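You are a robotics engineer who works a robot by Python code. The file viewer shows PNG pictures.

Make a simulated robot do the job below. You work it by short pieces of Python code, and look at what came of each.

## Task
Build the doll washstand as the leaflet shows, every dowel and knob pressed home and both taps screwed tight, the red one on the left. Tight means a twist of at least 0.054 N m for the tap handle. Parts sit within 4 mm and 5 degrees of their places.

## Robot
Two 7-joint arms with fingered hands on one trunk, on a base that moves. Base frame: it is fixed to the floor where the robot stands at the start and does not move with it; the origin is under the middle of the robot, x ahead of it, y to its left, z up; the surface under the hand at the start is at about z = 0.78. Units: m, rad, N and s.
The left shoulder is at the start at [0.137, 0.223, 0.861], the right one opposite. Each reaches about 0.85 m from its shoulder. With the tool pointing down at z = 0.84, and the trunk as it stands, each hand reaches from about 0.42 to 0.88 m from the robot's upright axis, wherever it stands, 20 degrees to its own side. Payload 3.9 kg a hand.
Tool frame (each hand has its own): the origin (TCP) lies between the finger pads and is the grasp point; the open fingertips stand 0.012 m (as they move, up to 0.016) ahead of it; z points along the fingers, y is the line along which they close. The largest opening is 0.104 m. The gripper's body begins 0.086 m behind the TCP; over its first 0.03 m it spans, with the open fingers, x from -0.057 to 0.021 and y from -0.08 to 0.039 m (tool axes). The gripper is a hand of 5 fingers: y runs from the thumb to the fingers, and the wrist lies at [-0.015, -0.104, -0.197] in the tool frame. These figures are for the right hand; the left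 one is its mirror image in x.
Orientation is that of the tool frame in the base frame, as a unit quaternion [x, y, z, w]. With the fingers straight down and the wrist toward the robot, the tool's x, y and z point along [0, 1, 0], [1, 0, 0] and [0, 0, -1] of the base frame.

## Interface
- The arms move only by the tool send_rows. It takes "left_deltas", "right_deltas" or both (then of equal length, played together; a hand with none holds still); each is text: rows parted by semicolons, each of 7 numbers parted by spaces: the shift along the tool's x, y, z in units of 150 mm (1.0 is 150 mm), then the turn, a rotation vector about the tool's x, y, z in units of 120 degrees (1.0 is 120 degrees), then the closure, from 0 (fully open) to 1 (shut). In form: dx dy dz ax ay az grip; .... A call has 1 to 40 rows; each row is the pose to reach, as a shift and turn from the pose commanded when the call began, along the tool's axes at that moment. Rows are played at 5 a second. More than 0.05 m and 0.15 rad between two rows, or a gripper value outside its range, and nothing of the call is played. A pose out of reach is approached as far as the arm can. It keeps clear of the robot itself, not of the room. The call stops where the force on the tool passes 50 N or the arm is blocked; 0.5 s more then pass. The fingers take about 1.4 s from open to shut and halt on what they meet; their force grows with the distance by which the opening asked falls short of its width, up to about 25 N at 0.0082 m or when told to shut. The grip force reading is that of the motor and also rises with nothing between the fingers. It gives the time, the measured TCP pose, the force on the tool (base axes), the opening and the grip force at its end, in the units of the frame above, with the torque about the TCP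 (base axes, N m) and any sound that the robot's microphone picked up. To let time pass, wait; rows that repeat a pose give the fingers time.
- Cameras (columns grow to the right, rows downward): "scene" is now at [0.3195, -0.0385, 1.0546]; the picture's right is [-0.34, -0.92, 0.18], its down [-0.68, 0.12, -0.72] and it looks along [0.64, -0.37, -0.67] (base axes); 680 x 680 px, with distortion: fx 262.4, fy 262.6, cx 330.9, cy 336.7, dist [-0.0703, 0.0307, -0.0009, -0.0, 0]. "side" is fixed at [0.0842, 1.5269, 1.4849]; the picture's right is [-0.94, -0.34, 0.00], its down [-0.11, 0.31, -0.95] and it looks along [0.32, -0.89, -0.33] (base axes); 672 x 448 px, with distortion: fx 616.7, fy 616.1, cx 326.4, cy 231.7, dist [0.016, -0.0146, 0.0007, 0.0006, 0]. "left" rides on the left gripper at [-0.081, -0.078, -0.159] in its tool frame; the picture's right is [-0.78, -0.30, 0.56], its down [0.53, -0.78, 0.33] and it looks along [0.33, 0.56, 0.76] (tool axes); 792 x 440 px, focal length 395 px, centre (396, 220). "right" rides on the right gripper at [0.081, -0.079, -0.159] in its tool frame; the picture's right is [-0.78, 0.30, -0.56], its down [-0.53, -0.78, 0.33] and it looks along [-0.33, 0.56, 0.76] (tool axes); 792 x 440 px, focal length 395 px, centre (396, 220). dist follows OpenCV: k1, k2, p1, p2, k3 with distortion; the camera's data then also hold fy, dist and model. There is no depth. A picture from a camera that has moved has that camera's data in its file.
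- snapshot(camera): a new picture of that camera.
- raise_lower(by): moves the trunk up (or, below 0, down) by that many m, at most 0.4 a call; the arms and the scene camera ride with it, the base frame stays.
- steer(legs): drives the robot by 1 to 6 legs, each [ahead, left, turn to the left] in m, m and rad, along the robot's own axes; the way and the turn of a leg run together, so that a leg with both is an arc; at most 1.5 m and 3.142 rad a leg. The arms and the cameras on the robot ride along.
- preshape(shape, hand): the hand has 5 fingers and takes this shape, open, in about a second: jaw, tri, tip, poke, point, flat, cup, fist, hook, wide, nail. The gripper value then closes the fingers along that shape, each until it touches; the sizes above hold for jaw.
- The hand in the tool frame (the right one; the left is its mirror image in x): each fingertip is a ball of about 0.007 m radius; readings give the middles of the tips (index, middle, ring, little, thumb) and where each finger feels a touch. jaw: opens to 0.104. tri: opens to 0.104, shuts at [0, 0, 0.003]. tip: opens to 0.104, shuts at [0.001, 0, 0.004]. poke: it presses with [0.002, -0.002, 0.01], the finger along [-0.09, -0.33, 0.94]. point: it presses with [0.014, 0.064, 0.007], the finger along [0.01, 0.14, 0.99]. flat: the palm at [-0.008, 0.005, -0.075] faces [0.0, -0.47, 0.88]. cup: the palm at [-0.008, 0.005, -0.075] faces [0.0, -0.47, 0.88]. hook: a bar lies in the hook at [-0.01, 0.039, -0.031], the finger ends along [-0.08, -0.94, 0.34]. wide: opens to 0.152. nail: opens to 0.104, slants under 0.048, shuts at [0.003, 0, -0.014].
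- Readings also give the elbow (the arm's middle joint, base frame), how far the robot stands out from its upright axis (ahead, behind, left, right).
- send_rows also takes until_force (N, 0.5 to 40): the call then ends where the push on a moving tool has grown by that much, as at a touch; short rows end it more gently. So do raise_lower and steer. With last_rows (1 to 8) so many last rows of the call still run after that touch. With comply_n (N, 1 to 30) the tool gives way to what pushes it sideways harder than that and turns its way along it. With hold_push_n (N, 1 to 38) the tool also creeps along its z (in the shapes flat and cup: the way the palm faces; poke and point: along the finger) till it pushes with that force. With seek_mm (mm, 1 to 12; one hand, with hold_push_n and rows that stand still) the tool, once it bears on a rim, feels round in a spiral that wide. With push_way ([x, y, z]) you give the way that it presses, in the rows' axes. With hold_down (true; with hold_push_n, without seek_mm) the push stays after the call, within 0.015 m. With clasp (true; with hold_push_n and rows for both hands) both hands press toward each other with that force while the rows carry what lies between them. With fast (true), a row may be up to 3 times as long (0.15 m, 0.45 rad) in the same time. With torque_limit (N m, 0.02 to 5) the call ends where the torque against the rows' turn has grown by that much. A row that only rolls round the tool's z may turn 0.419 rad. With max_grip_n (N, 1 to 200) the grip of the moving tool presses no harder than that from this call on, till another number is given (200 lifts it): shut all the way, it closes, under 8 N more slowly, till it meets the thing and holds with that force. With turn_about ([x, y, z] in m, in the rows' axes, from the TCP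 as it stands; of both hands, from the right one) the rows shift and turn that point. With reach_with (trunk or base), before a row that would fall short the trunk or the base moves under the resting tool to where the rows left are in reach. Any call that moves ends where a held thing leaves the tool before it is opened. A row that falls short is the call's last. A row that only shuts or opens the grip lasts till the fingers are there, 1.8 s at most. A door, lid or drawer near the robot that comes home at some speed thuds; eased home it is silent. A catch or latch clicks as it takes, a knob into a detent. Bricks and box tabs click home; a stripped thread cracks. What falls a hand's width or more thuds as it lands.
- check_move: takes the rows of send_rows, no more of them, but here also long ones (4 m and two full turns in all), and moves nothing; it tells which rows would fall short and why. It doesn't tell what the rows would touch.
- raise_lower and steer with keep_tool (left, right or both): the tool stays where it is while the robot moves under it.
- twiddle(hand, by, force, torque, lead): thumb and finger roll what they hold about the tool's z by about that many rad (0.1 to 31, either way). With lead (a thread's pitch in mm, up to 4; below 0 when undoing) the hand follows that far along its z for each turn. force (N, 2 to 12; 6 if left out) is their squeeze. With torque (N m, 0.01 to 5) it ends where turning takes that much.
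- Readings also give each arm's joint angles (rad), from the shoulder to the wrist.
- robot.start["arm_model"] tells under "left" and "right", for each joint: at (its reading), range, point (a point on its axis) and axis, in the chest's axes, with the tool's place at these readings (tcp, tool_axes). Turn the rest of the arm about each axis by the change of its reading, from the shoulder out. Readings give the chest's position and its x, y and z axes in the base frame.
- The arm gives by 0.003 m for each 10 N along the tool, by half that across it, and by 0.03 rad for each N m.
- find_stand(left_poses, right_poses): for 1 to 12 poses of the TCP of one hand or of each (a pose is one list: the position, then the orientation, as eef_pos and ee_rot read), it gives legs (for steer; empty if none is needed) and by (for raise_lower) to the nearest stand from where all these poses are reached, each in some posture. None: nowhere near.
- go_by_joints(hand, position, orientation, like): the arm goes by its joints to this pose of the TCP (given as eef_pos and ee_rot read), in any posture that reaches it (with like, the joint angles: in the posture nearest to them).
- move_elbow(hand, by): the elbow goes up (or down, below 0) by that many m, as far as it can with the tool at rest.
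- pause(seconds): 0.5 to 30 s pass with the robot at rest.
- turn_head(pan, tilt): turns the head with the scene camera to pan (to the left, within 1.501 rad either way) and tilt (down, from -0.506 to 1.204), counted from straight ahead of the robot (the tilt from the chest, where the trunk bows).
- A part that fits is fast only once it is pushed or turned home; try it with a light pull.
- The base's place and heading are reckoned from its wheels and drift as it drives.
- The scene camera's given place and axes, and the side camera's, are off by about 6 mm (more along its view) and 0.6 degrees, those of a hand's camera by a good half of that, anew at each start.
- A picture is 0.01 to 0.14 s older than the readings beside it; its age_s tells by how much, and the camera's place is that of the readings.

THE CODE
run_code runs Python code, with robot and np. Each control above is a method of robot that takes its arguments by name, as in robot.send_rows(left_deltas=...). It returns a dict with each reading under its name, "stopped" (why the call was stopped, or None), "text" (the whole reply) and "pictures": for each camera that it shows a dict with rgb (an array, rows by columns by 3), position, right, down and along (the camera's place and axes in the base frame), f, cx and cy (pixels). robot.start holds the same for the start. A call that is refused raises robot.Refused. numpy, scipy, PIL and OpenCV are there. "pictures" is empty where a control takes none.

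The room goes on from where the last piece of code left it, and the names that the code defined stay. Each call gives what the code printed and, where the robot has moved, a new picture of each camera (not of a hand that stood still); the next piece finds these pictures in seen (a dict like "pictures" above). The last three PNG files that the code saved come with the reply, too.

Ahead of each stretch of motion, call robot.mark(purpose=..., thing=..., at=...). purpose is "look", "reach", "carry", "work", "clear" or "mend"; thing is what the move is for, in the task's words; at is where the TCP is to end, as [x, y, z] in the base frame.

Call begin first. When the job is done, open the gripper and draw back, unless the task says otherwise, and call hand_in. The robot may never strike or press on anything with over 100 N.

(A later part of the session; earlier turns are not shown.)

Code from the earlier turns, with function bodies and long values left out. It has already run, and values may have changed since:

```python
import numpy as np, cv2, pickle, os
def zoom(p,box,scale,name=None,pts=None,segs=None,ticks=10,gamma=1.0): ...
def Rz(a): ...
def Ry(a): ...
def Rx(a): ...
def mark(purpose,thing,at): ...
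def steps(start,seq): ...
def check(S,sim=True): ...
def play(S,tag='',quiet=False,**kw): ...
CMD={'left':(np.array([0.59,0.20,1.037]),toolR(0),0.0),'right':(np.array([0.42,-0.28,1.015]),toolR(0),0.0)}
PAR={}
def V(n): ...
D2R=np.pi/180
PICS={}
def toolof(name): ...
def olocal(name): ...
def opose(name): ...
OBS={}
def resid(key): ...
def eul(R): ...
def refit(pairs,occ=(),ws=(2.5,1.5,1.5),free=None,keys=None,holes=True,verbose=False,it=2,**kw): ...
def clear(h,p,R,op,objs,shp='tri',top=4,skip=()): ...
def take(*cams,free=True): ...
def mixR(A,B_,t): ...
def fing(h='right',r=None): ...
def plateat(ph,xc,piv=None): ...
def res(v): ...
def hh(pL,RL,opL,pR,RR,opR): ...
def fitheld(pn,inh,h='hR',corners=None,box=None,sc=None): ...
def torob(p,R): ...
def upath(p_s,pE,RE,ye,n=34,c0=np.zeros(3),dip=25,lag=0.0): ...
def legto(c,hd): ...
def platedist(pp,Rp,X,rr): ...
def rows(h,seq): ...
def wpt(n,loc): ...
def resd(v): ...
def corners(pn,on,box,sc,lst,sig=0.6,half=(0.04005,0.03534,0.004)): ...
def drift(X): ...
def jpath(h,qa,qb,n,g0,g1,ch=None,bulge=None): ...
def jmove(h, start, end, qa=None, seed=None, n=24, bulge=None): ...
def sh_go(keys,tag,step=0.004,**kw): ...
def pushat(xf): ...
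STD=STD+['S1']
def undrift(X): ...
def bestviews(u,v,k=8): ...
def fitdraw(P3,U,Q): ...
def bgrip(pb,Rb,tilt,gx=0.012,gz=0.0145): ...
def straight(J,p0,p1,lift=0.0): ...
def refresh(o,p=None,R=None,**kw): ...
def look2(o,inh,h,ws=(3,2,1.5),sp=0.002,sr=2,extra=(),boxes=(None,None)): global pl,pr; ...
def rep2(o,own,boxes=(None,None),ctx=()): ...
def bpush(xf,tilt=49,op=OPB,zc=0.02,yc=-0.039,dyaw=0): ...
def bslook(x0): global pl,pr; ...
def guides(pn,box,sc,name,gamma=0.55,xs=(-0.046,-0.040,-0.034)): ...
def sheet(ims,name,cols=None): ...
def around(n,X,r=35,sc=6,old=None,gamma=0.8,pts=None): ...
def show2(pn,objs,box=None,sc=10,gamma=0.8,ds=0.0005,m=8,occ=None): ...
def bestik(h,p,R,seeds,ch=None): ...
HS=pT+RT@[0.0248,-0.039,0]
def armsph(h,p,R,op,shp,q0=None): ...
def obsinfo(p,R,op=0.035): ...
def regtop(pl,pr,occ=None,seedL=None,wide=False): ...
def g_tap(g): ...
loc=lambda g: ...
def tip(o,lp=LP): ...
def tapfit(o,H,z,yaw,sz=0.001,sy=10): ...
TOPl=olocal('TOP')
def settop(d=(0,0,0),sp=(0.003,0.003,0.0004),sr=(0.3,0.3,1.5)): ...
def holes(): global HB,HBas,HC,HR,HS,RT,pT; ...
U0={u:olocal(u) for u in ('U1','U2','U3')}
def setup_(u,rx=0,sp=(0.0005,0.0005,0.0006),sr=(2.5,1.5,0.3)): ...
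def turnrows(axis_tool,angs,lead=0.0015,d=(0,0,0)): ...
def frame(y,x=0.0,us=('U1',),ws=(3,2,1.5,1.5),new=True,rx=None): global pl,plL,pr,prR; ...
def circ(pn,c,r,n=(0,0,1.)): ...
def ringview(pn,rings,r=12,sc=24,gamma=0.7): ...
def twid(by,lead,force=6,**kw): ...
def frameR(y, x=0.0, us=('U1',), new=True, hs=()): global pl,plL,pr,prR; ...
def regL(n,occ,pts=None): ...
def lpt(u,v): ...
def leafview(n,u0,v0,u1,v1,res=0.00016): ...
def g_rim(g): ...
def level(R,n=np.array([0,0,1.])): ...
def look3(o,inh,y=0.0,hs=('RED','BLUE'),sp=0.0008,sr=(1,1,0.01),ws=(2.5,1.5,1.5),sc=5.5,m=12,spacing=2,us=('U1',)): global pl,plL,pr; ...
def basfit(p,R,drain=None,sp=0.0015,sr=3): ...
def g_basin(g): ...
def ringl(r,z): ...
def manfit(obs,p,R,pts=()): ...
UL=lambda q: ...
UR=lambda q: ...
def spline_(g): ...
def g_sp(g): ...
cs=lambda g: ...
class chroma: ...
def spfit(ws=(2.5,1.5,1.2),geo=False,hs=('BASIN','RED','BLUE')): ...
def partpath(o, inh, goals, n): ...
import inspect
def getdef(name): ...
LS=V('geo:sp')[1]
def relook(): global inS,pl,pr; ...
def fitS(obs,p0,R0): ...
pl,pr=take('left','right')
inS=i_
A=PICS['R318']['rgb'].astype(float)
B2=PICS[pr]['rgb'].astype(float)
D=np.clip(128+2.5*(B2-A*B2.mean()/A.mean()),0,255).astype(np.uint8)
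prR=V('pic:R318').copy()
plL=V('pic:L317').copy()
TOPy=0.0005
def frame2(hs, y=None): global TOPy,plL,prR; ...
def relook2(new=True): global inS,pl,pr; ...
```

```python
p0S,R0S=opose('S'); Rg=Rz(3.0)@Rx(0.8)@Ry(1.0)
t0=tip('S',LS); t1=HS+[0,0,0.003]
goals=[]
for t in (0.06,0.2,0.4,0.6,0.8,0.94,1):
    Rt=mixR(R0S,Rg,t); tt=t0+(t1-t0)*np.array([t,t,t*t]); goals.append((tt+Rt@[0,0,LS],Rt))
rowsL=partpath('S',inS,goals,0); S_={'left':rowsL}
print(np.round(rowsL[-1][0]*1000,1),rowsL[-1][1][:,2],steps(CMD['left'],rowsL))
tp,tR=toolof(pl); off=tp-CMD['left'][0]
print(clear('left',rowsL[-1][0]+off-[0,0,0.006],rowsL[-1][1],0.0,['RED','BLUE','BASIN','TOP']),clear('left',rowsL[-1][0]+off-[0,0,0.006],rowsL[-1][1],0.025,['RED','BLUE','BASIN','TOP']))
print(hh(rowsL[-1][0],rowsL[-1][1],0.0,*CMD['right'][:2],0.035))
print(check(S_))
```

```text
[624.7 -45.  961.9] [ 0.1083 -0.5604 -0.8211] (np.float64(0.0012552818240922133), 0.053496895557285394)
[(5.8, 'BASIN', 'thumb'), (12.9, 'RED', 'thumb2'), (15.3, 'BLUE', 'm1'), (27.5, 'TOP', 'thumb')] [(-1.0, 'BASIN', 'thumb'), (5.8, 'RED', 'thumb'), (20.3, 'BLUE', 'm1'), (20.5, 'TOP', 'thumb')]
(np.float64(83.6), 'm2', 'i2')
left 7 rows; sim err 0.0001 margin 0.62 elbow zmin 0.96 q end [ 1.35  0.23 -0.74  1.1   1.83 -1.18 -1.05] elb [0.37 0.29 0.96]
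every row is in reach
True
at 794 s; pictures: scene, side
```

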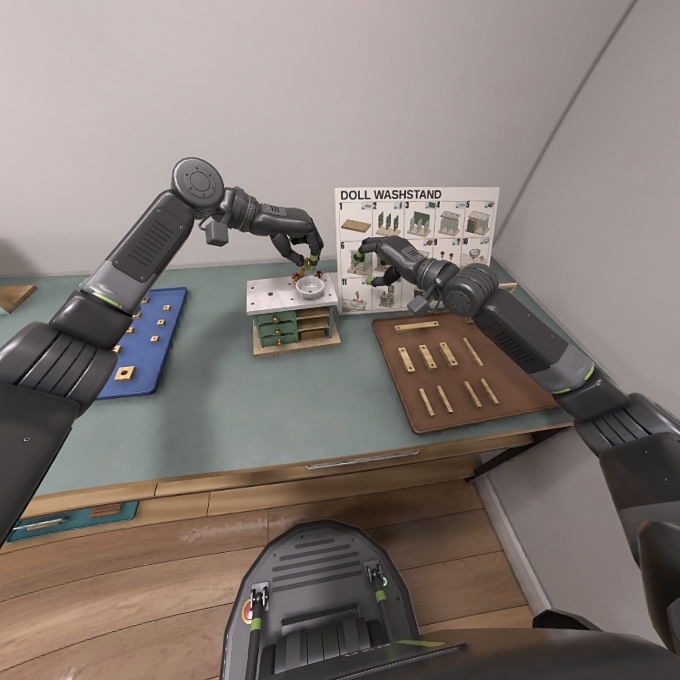

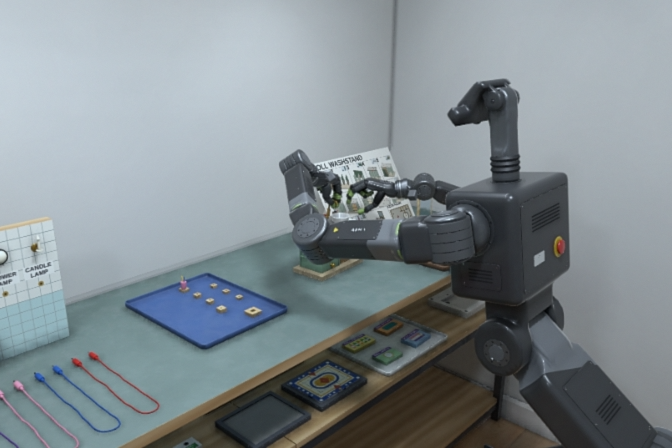

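```python
mark('mend','spout',rowsL[-1][0])
r=play(S_,'sp upright'); fing('left')
relook2()
```

```text
t=796.1 stopped=None
  left [ 0.625  -0.0471  0.9618] yaw -92.16 z [ 0.1065 -0.5622 -0.8201] F [ 0.7  0.1 -0.9] M [-0.04  0.01 -0.01] open 0.0002 gf 18.3 
     q [1.337, 0.23, -0.733, 1.117, 1.824, -1.176, -1.037] elb [0.375 0.291 0.956]
  | left joints allow a turn about the tool's z of: [0.698, -3.665]
  meas-cmd left [ 0.3 -2.1 -0.1] [-0.12  0.12 -0.01]
   i [616.8 -51.6 960.3] tool [-8.5  3.2  2.9] touch-mid W None
   m [634.8 -51.2 963.4] tool [9.7 4.  2. ] touch-mid W None
   t [625.  -46.6 959.9] tool [-0.2 -1.5  1.3] touch-mid W None
TOP [ -0.23   0.6  120.24] [-0.18  0.08 -0.16] R325 [ 1.33  0.04 -0.14 -0.07 -0.2   0.  ] [('e', 224, 0.41), ('h', 6, 0.85)]
L324 [ 1.96  1.19  0.96 -0.09 -0.13  0.04] [('e', 219, 0.09), ('h', 2, 0.48)]
('L324', 'S', 'e') 106 med 0.30 px, >1px: 3
('R325', 'S', 'e') 51 med 0.31 px, >1px: 2
S [637.7 -36.2 925.6] rpy [5.54 1.85 1.56] sd [0.06 0.08 0.05] [0.35 0.16 0.51]
in tool [  6.6352 -27.9692  26.3335] [40.29  6.9   4.19] hole-tip [ 0.7683 -4.0059 -3.4412]
at 796 s; pictures: scene, left, side, a.png
```

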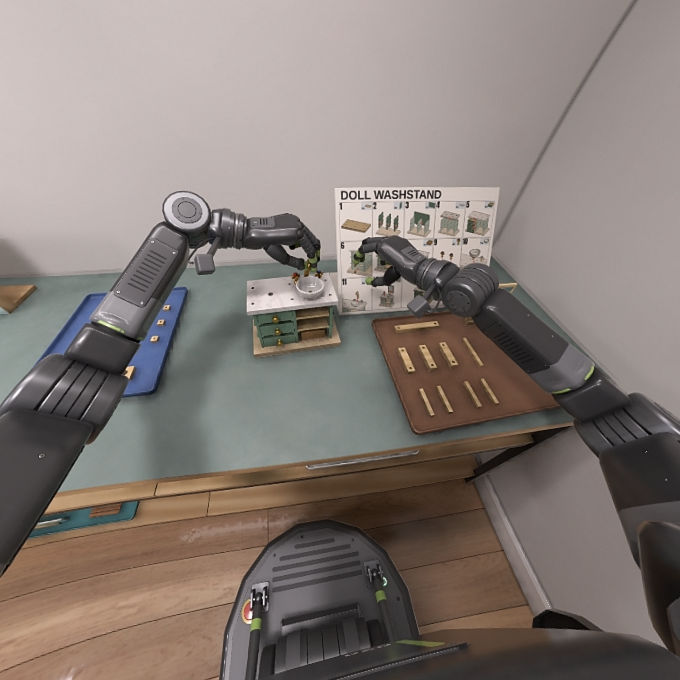

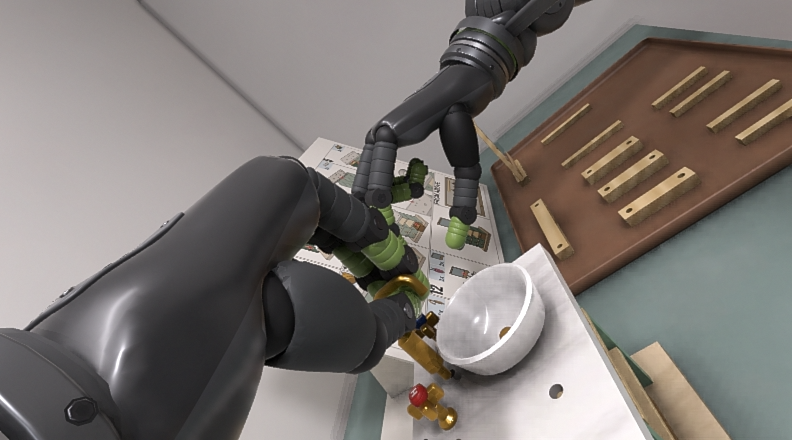

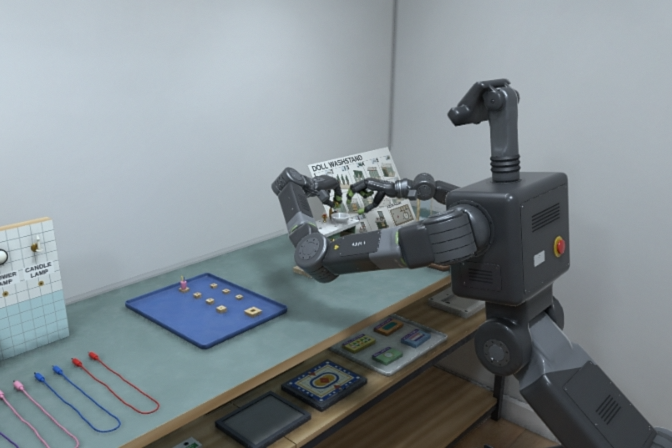

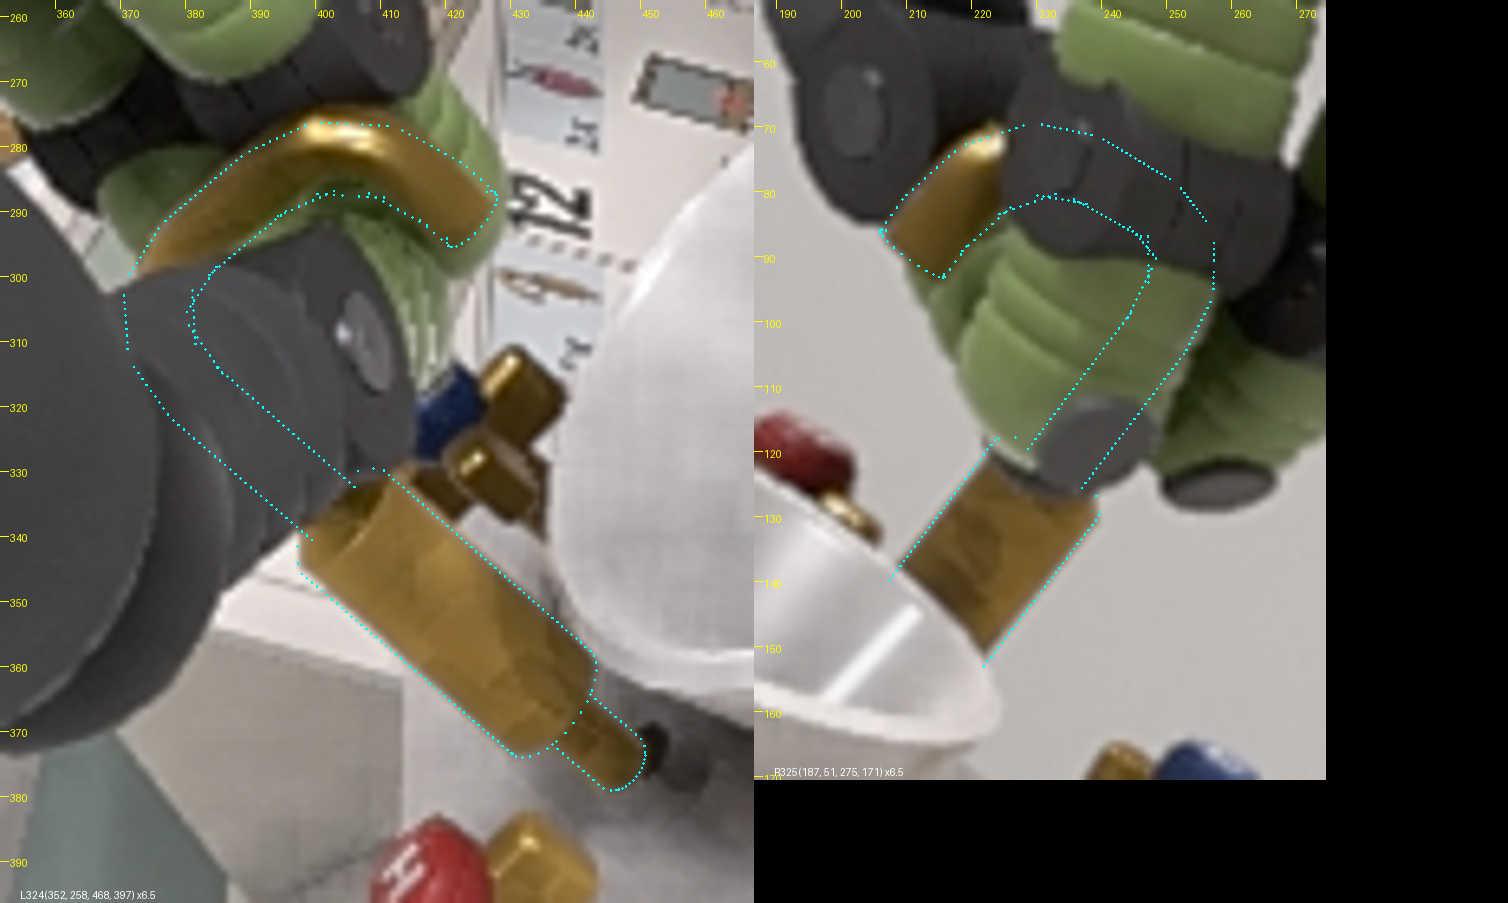

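```python
p,R,g=CMD['left']; d=HS-tip('S',LS)+[0,0,0.0012]
mark('mend','spout',p+d)
r=play({'left':[(p+d*t,R,g) for t in (0.15,0.5,0.85,1)]},'sp over')
relook2()
```

```text
t=797.1 stopped=None
  left [ 0.6256 -0.0496  0.9586] yaw -92.31 z [ 0.1074 -0.5603 -0.8213] F [ 0.6  0.2 -0.5] M [ 0.02 -0.01 -0.01] open 0.0002 gf 17.9 
     q [1.337, 0.22, -0.737, 1.108, 1.82, -1.171, -1.042] elb [0.372 0.286 0.958]
  | left joints allow a turn about the tool's z of: [0.698, -3.665]
  meas-cmd left [ 0.2 -0.7 -1.1] [ 0.02  0.   -0.09]
TOP [ -0.22   0.62 120.25] [-0.15  0.09 -0.12] R327 [ 1.32  0.05 -0.16 -0.1  -0.21 -0.  ] [('e', 225, 0.42), ('h', 8, 0.79)]
L326 [ 2.39  0.98  0.73 -0.11  0.01  0.03] [('e', 230, 0.13), ('h', 2, 0.62)]
('L326', 'S', 'e') 93 med 0.33 px, >1px: 4
('R327', 'S', 'e') 53 med 0.27 px, >1px: 1
S [638.2 -39.9 922.9] rpy [6.13 2.63 0.49] sd [0.08 0.09 0.06] [0.37 0.18 0.52]
in tool [  6.3097 -28.0972  26.2781] [40.82  8.08  3.7 ] hole-tip [ 0.4128 -0.3408 -0.7252]
at 797 s; pictures: scene, left, side, a.png
```

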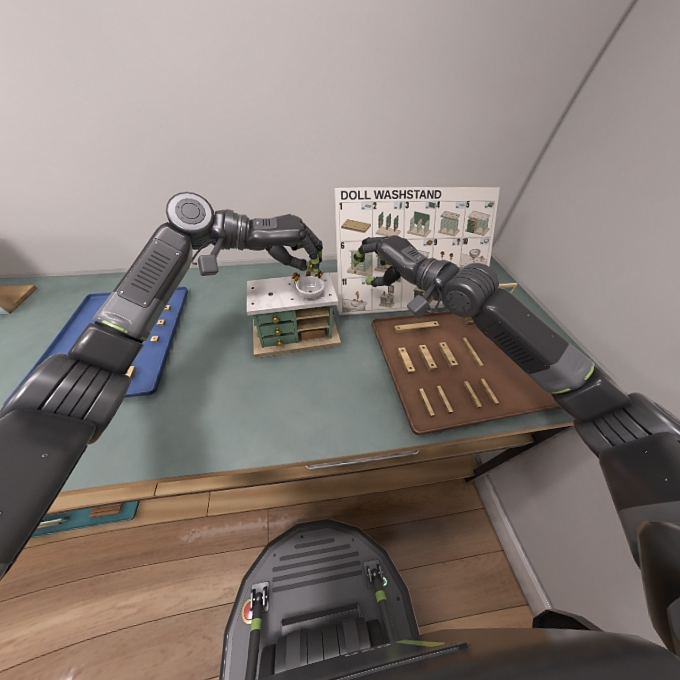

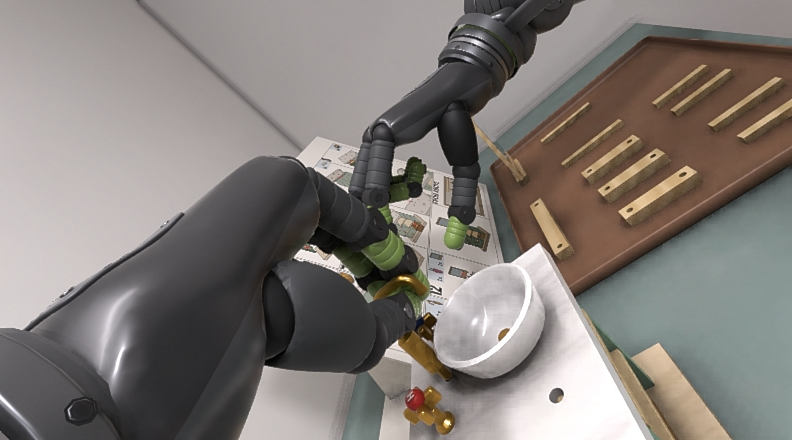

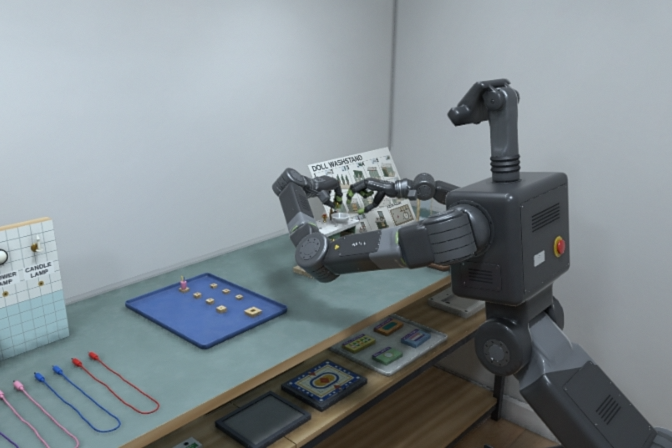

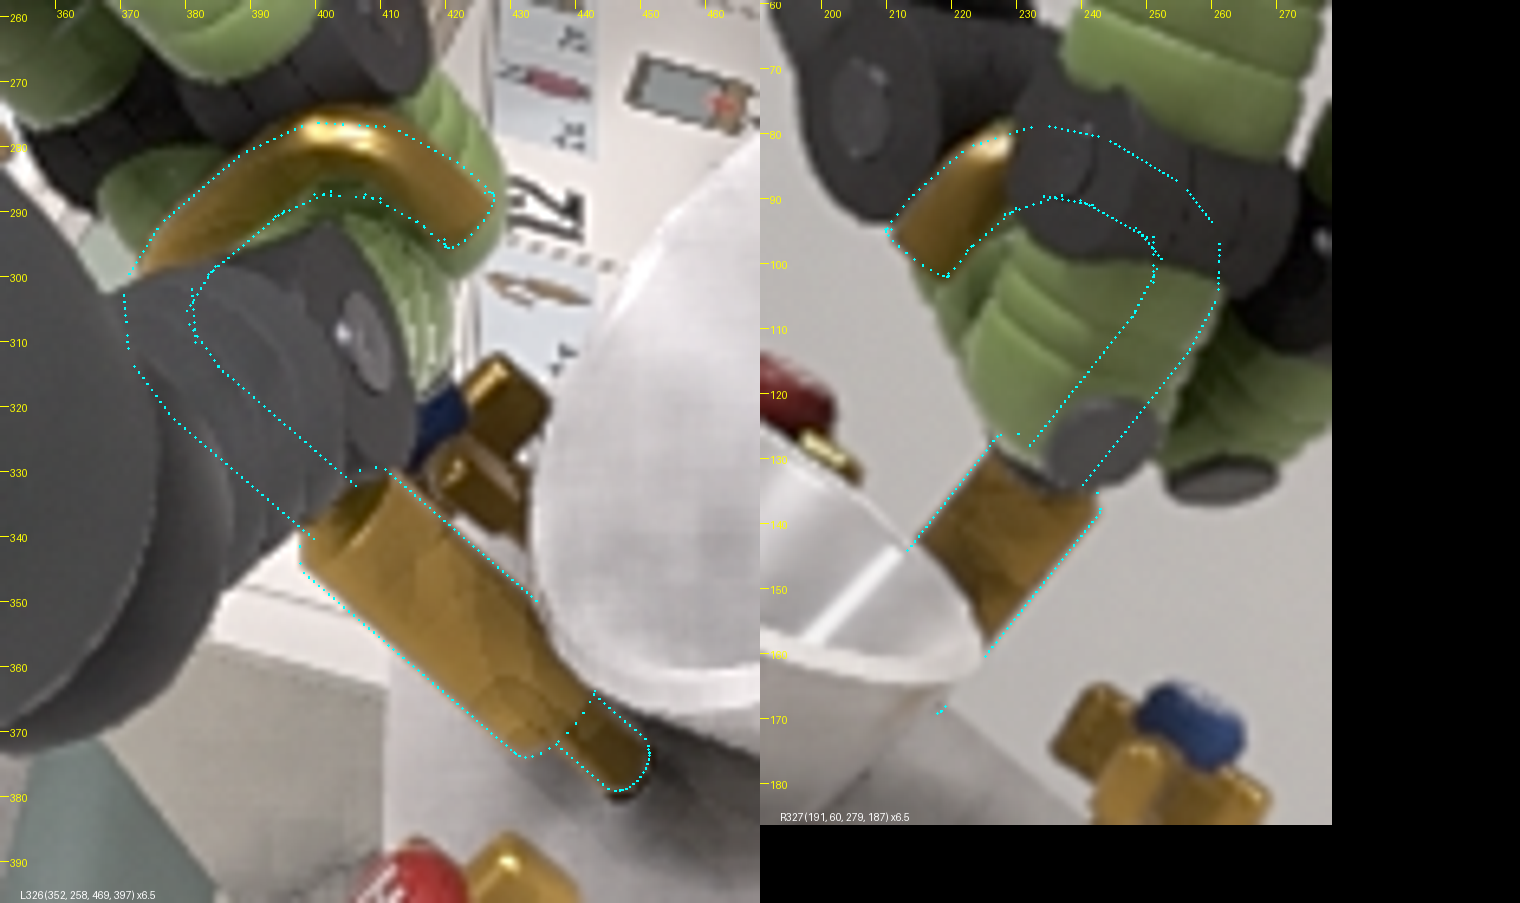

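```python
p,R,g=CMD['left']
seq=[(p+np.array(d)*1e-3,R,g) for d in ((0.4,-0.35,-0.2),(0.45,-0.4,-1.0),(0.4,-0.3,-1.8),(0.3,0.0,-2.5))]
mark('mend','spout',seq[-1][0])
r=play({'left':seq},'sp mouth')
relook2()
```

```text
t=798.0 stopped=None
  left [ 0.6252 -0.0506  0.9571] yaw -92.31 z [ 0.1074 -0.5603 -0.8213] F [-0.1 -0.4  0.5] M [0.01 0.   0.01] open 0.0002 gf 17.6 
     q [1.335, 0.218, -0.737, 1.105, 1.819, -1.169, -1.045] elb [0.373 0.284 0.954]
  | left joints allow a turn about the tool's z of: [0.698, -3.665]
  meas-cmd left [-0.5 -1.6 -0.1] [ 0.02  0.   -0.09]
TOP [ -0.24   0.53 120.25] [-0.16  0.09 -0.13] R329 [ 1.33  0.03 -0.17 -0.09 -0.22 -0.  ] [('e', 220, 0.41), ('h', 6, 0.78)]
L328 [ 2.91  0.5   0.88 -0.1   0.03  0.05] [('e', 232, 0.1), ('h', 2, 0.87)]
('L328', 'S', 'e') 60 med 0.30 px, >1px: 7
('R329', 'S', 'e') 43 med 0.45 px, >1px: 5
S [638.1 -42.1 921.4] rpy [ 6.07  2.86 -2.16] sd [0.11 0.14 0.09] [0.49 0.23 0.63]
in tool [  5.8146 -26.8475  26.7251] [40.55  9.78  1.6 ] hole-tip [0.4617 1.7761 0.7925]
at 798 s; pictures: scene, side, a.png
```

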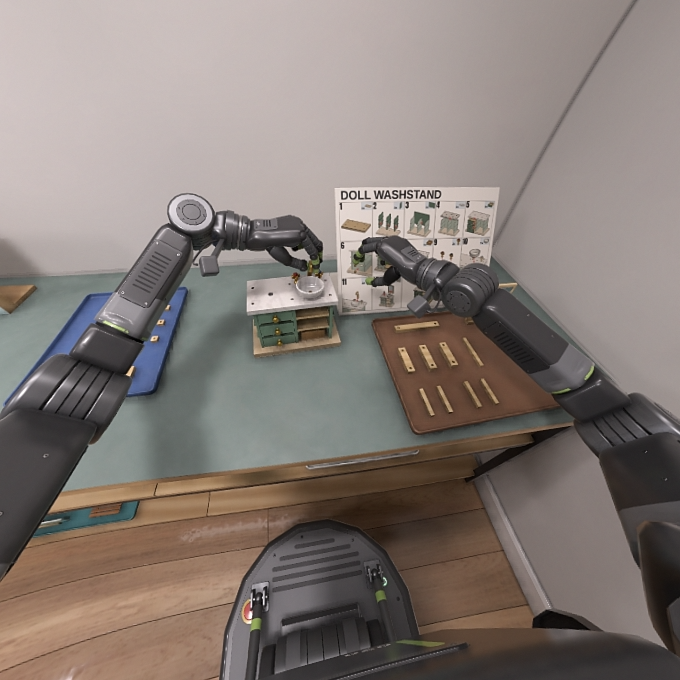

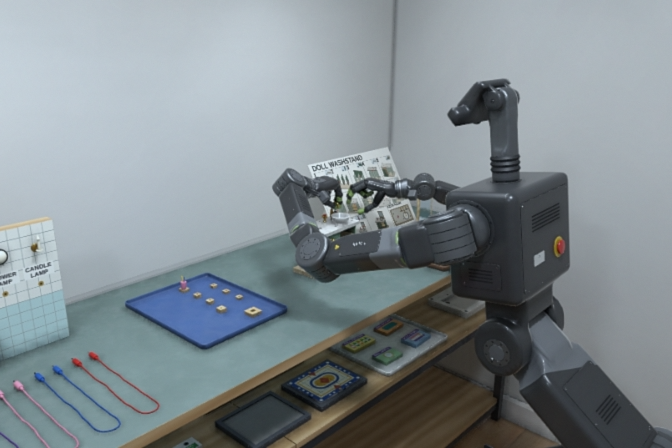

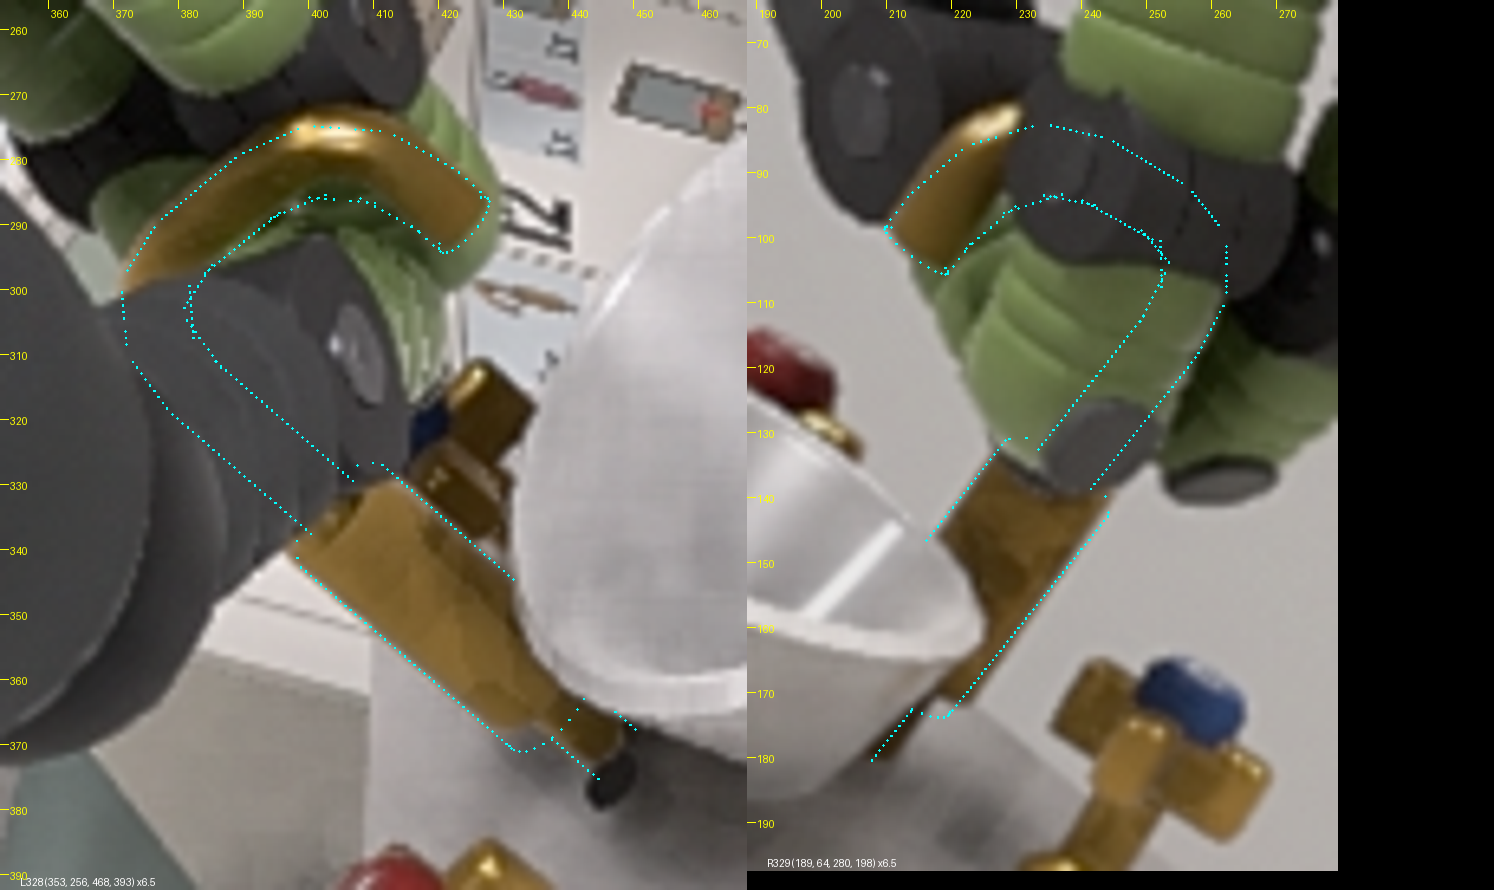

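```python
p_,R_=opose('S'); refresh('S',np.array([0.6390,-0.0435,0.9226]),Rz(0)@Ry(1.5)@Rx(2.5),sp=0.0015,sr=(2,2,2))
inS=spfit(ws=(3,2,1.5,1.2))
```

```text
('L328', 'S', 'e') 86 med 0.28 px, >1px: 8
('R329', 'S', 'e') 67 med 0.11 px, >1px: 4
S [638.6 -43.2 922.6] rpy [2.36 1.11 0.17] sd [0.07 0.07 0.06] [0.29 0.14 0.47]
in tool [  6.44   -25.2666  26.3953] [36.9   7.01  2.54] hole-tip [-0.2957  3.4312 -0.3853]
at 798 s; pictures: a.png
```

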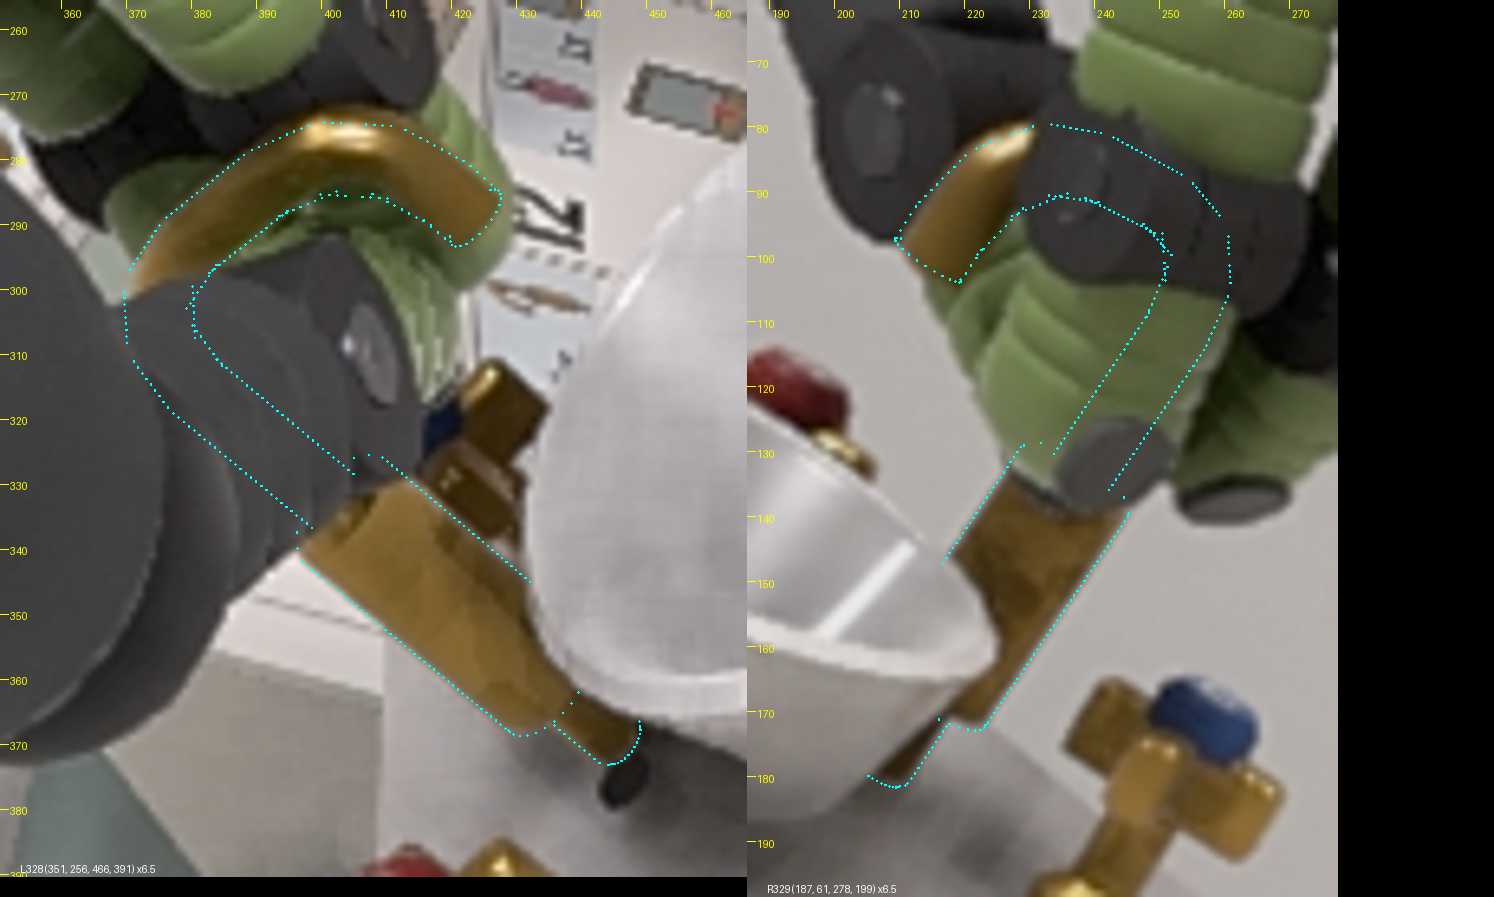

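```python
p,R,g=CMD['left']
seq=[(p+np.array(d)*1e-3,R,g) for d in ((0,0.5,0),(-0.05,1.4,0),(-0.1,2.3,0),(-0.1,3.2,-0.1),(-0.1,4.0,-0.2),(-0.1,4.6,-0.3),(-0.1,5.0,-0.4))]
mark('mend','spout',seq[-1][0])
r=play({'left':seq},'sp drag')
relook2()
```

```text
t=799.8 stopped=None
  left [ 0.626  -0.0463  0.9573] yaw -92.31 z [ 0.1074 -0.5603 -0.8213] F [ 0.8  0.2 -0.5] M [0.04 0.01 0.02] open 0.0002 gf 18.0 
     q [1.328, 0.229, -0.731, 1.115, 1.822, -1.176, -1.047] elb [0.369 0.288 0.953]
  | left joints allow a turn about the tool's z of: [0.698, -3.665]
  meas-cmd left [ 0.3 -2.3  0.5] [ 0.02  0.   -0.09]
TOP [ -0.23   0.48 120.25] [-0.16  0.09 -0.12] R331 [ 1.33  0.04 -0.19 -0.09 -0.21 -0.  ] [('e', 222, 0.4), ('h', 6, 0.62)]
L330 [ 2.14  1.59  0.26 -0.12  0.    0.07] [('e', 219, 0.09), ('h', 2, 0.71)]
('L330', 'S', 'e') 77 med 0.39 px, >1px: 1
('R331', 'S', 'e') 26 med 0.23 px, >1px: 1
S [637.8 -38.1 921.5] rpy [1.66 1.6  0.26] sd [0.14 0.2  0.09] [0.49 0.24 0.66]
in tool [  6.1969 -25.0828  26.655 ] [36.25  7.36  2.92] hole-tip [ 0.6345 -1.5925  0.7237]
at 800 s; pictures: scene, left, side, a.png
```

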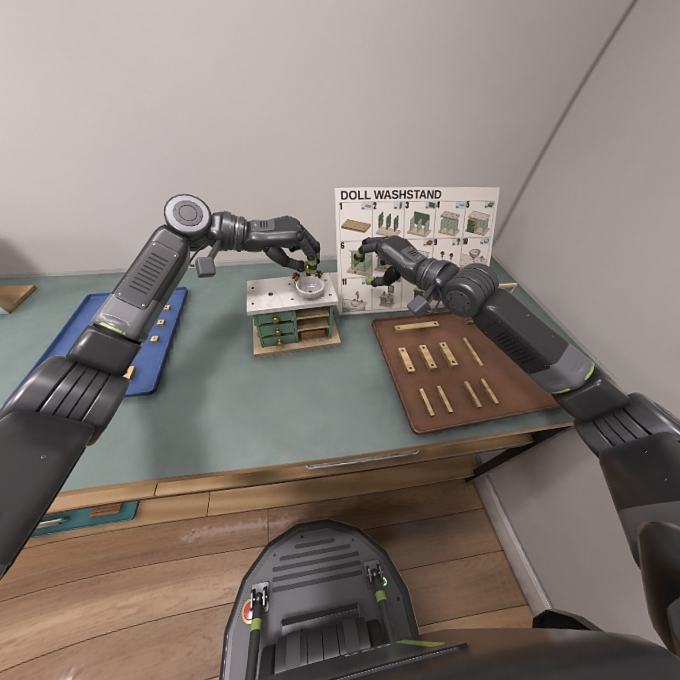

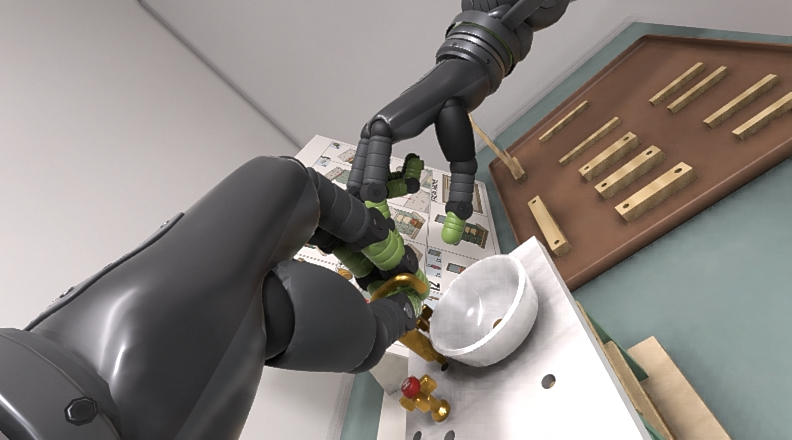

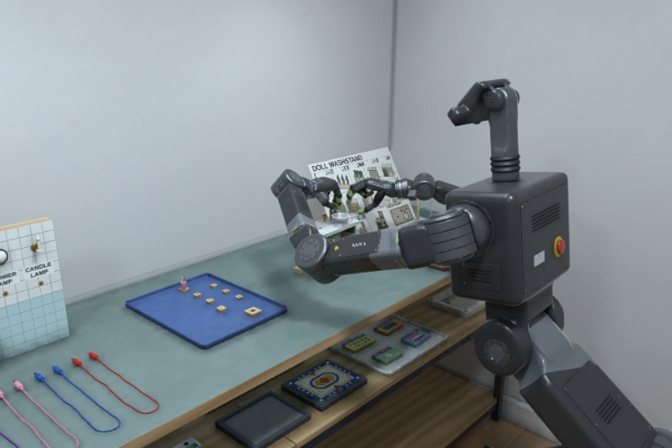

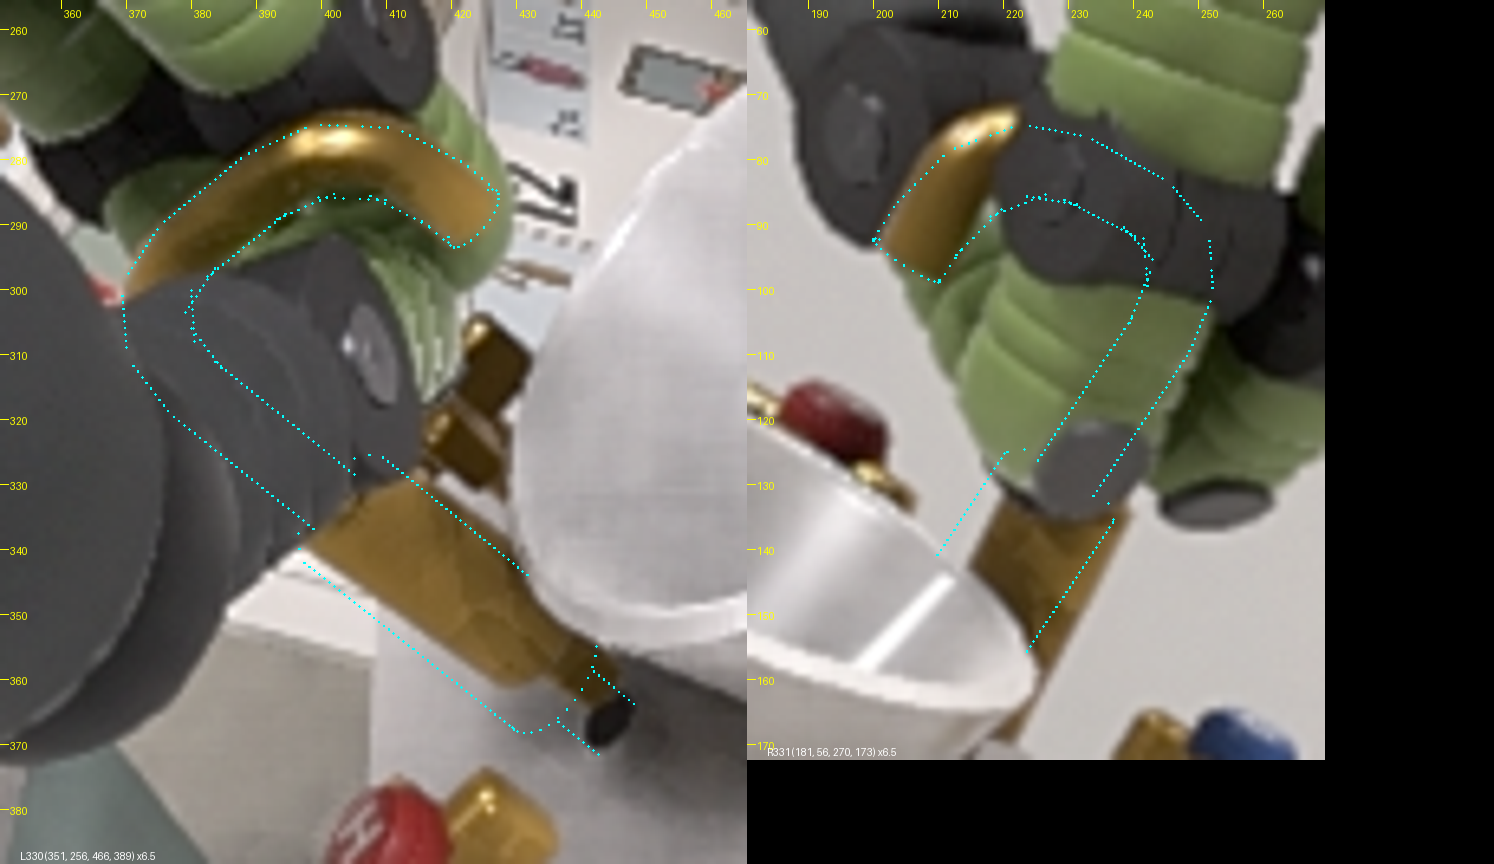

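```python
def seedS(tp_,rx,ry,rz=0):
    R_=Rz(rz)@Ry(ry)@Rx(rx); refresh('S',np.array(tp_)+R_@[0,0,LS],R_,sp=0.0015,sr=(2,2,2))
seedS((0.6385,-0.0429,0.9142),-3,0.5)
inS=spfit(ws=(3,2,1.5,1.2))
```

```text
('L330', 'S', 'e') 94 med 0.25 px, >1px: 4
('R331', 'S', 'e') 66 med 0.15 px, >1px: 4
S [638.5 -42.1 922.6] rpy [-5.26  0.4   0.94] sd [0.07 0.06 0.07] [0.27 0.14 0.42]
in tool [  6.9002 -21.164   28.0457] [29.31  5.98  2.79] hole-tip [-0.2833  3.4133 -0.4453]
at 800 s; pictures: a.png
```

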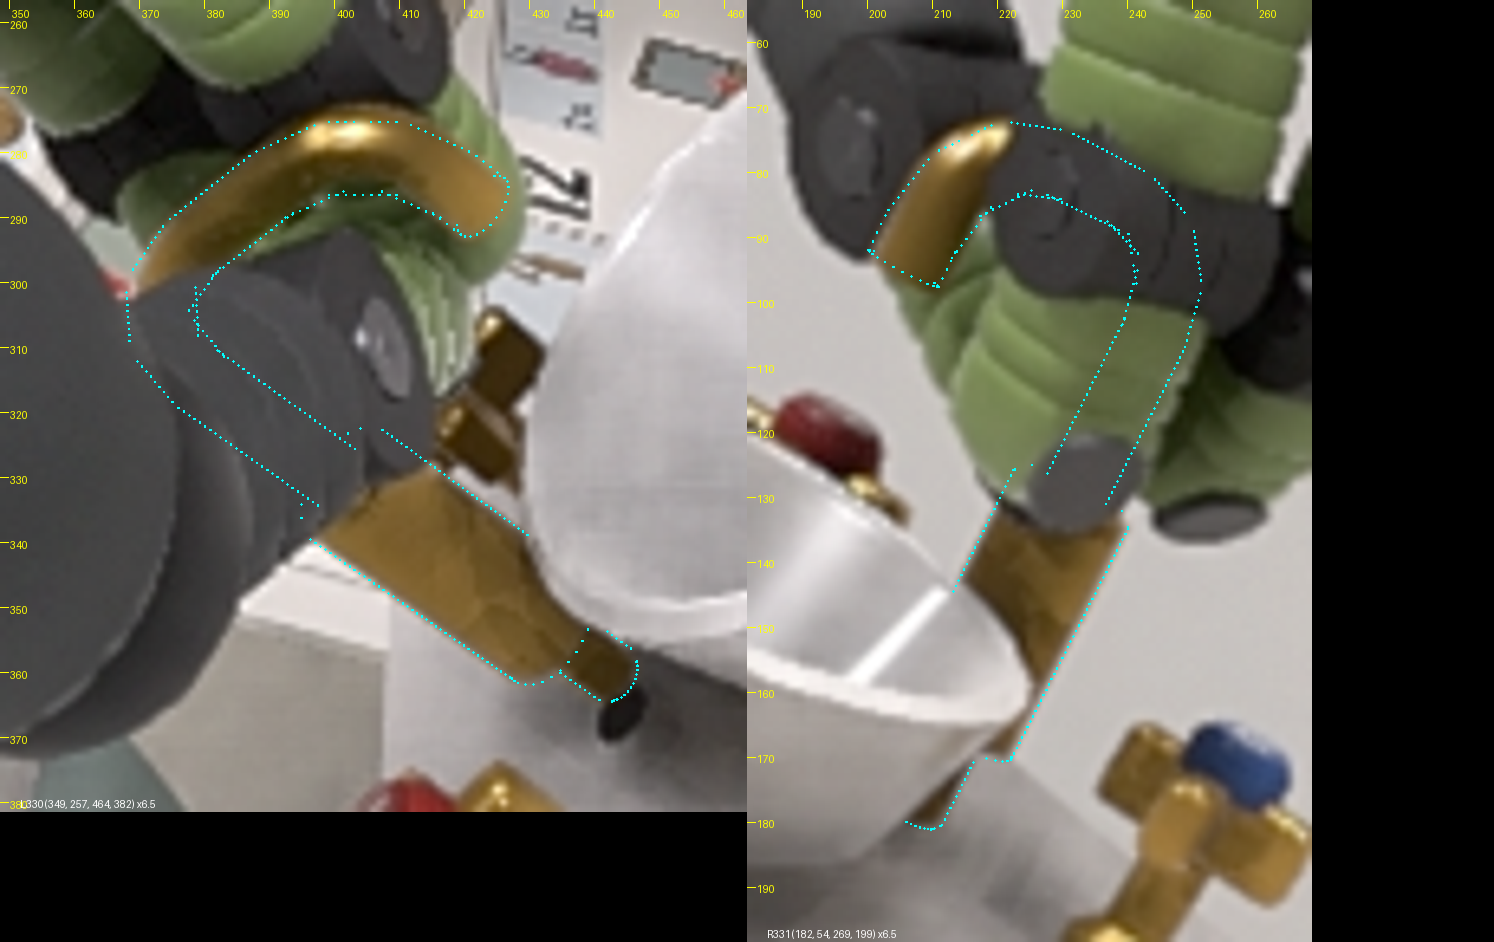

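```python
p,R,g=CMD['left']
seq=[(p+np.array(d)*1e-3,R,g) for d in ((0,0.5,0),(0,1.2,0),(0,1.9,-0.1),(0,2.6,-0.2),(0,3.2,-0.3),(0,3.6,-0.4))]
mark('mend','spout',seq[-1][0])
r=play({'left':seq},'sp drag2'); fing('left')
def relook3(seeds,new=True):
    global pl,pr,inS
    if new: pl,pr=take('left','right')
    PAR['pic:'+pl]['v'][:]=plL
    seedS(*seeds[0]); frame2(['BASIN','RED','BLUE','S'])
    best=[]
    for s in seeds:
        seedS(*s)
        with chroma([pl,pr],mode='brass'):
            refit([(n,'S') for n in (pl,pr)],occ=['TOP','BASIN','RED','BLUE'],ws=(3,2,1.5,1.2),free=['obj:S'],spacing=1.5,thr=12)
        k=sum((np.abs(resid((n,'S','e'))*OBS[(n,'S','e')]['sig'])<0.6).sum() for n in (pl,pr) if (n,'S','e') in OBS)
        best.append((k,opose('S'))); print(k,np.round((HS-tip('S',LS))*1000,2),eul(opose('S')[1]))
    k,(p_,R_)=max(best,key=lambda t:t[0]); refresh('S',p_,R_,sp=0.0015,sr=(2,2,2)); inS=spfit()
relook3([((0.6385,y,0.914),rx,0.5) for y,rx in ((-0.0395,-5),(-0.0429,-9),(-0.041,-7),(-0.0395,-2.5))])
```

```text
t=801.3 stopped=None
  left [ 0.6261 -0.0433  0.9575] yaw -92.16 z [ 0.1065 -0.5622 -0.8201] F [-0.6  0.2  0. ] M [-0.01 -0.    0.03] open 0.0002 gf 18.0 
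     q [1.326, 0.234, -0.726, 1.115, 1.824, -1.182, -1.049] elb [0.374 0.292 0.955]
  | left joints allow a turn about the tool's z of: [0.698, -3.665]
  meas-cmd left [ 0.5 -2.9  1.1] [-0.12  0.12 -0.01]
   i [617.9 -47.5 956.2] tool [-8.5  3.   2.6] touch-mid W None
   m [635.9 -47.4 959.1] tool [9.7 4.  2. ] touch-mid W None
   t [625.3 -42.8 956.7] tool [-0.9 -0.9  0.3] touch-mid W None
TOP [ -0.27   0.41 120.25] [-0.17  0.09 -0.13] R333 [ 1.36  0.04 -0.23 -0.09 -0.21 -0.01] [('e', 221, 0.41), ('h', 6, 0.61)]
L332 [ 2.39  1.36  0.36 -0.07 -0.02  0.04] [('e', 211, 0.12), ('h', 2, 0.66)]
124 [-0.37  3.16 -0.29] [-8.53  1.2   2.99]
122 [-0.35  3.42 -0.4 ] [-9.12  1.34  3.52]
119 [-0.41  3.3  -0.35] [-8.64  0.89  2.84]
108 [-0.01  2.89  0.22] [-7.44  1.75  2.33]
('L332', 'S', 'e') 89 med 0.21 px, >1px: 3
('R333', 'S', 'e') 63 med 0.18 px, >1px: 7
S [638.6 -41.6 922.5] rpy [-9.35  1.5   3.97] sd [0.07 0.07 0.07] [0.26 0.14 0.4 ]
in tool [  6.6022 -18.7872  29.6431] [25.48  5.13  5.92] hole-tip [-0.3407  3.4756 -0.4051]
at 801 s; pictures: scene, left, side, a.png
```

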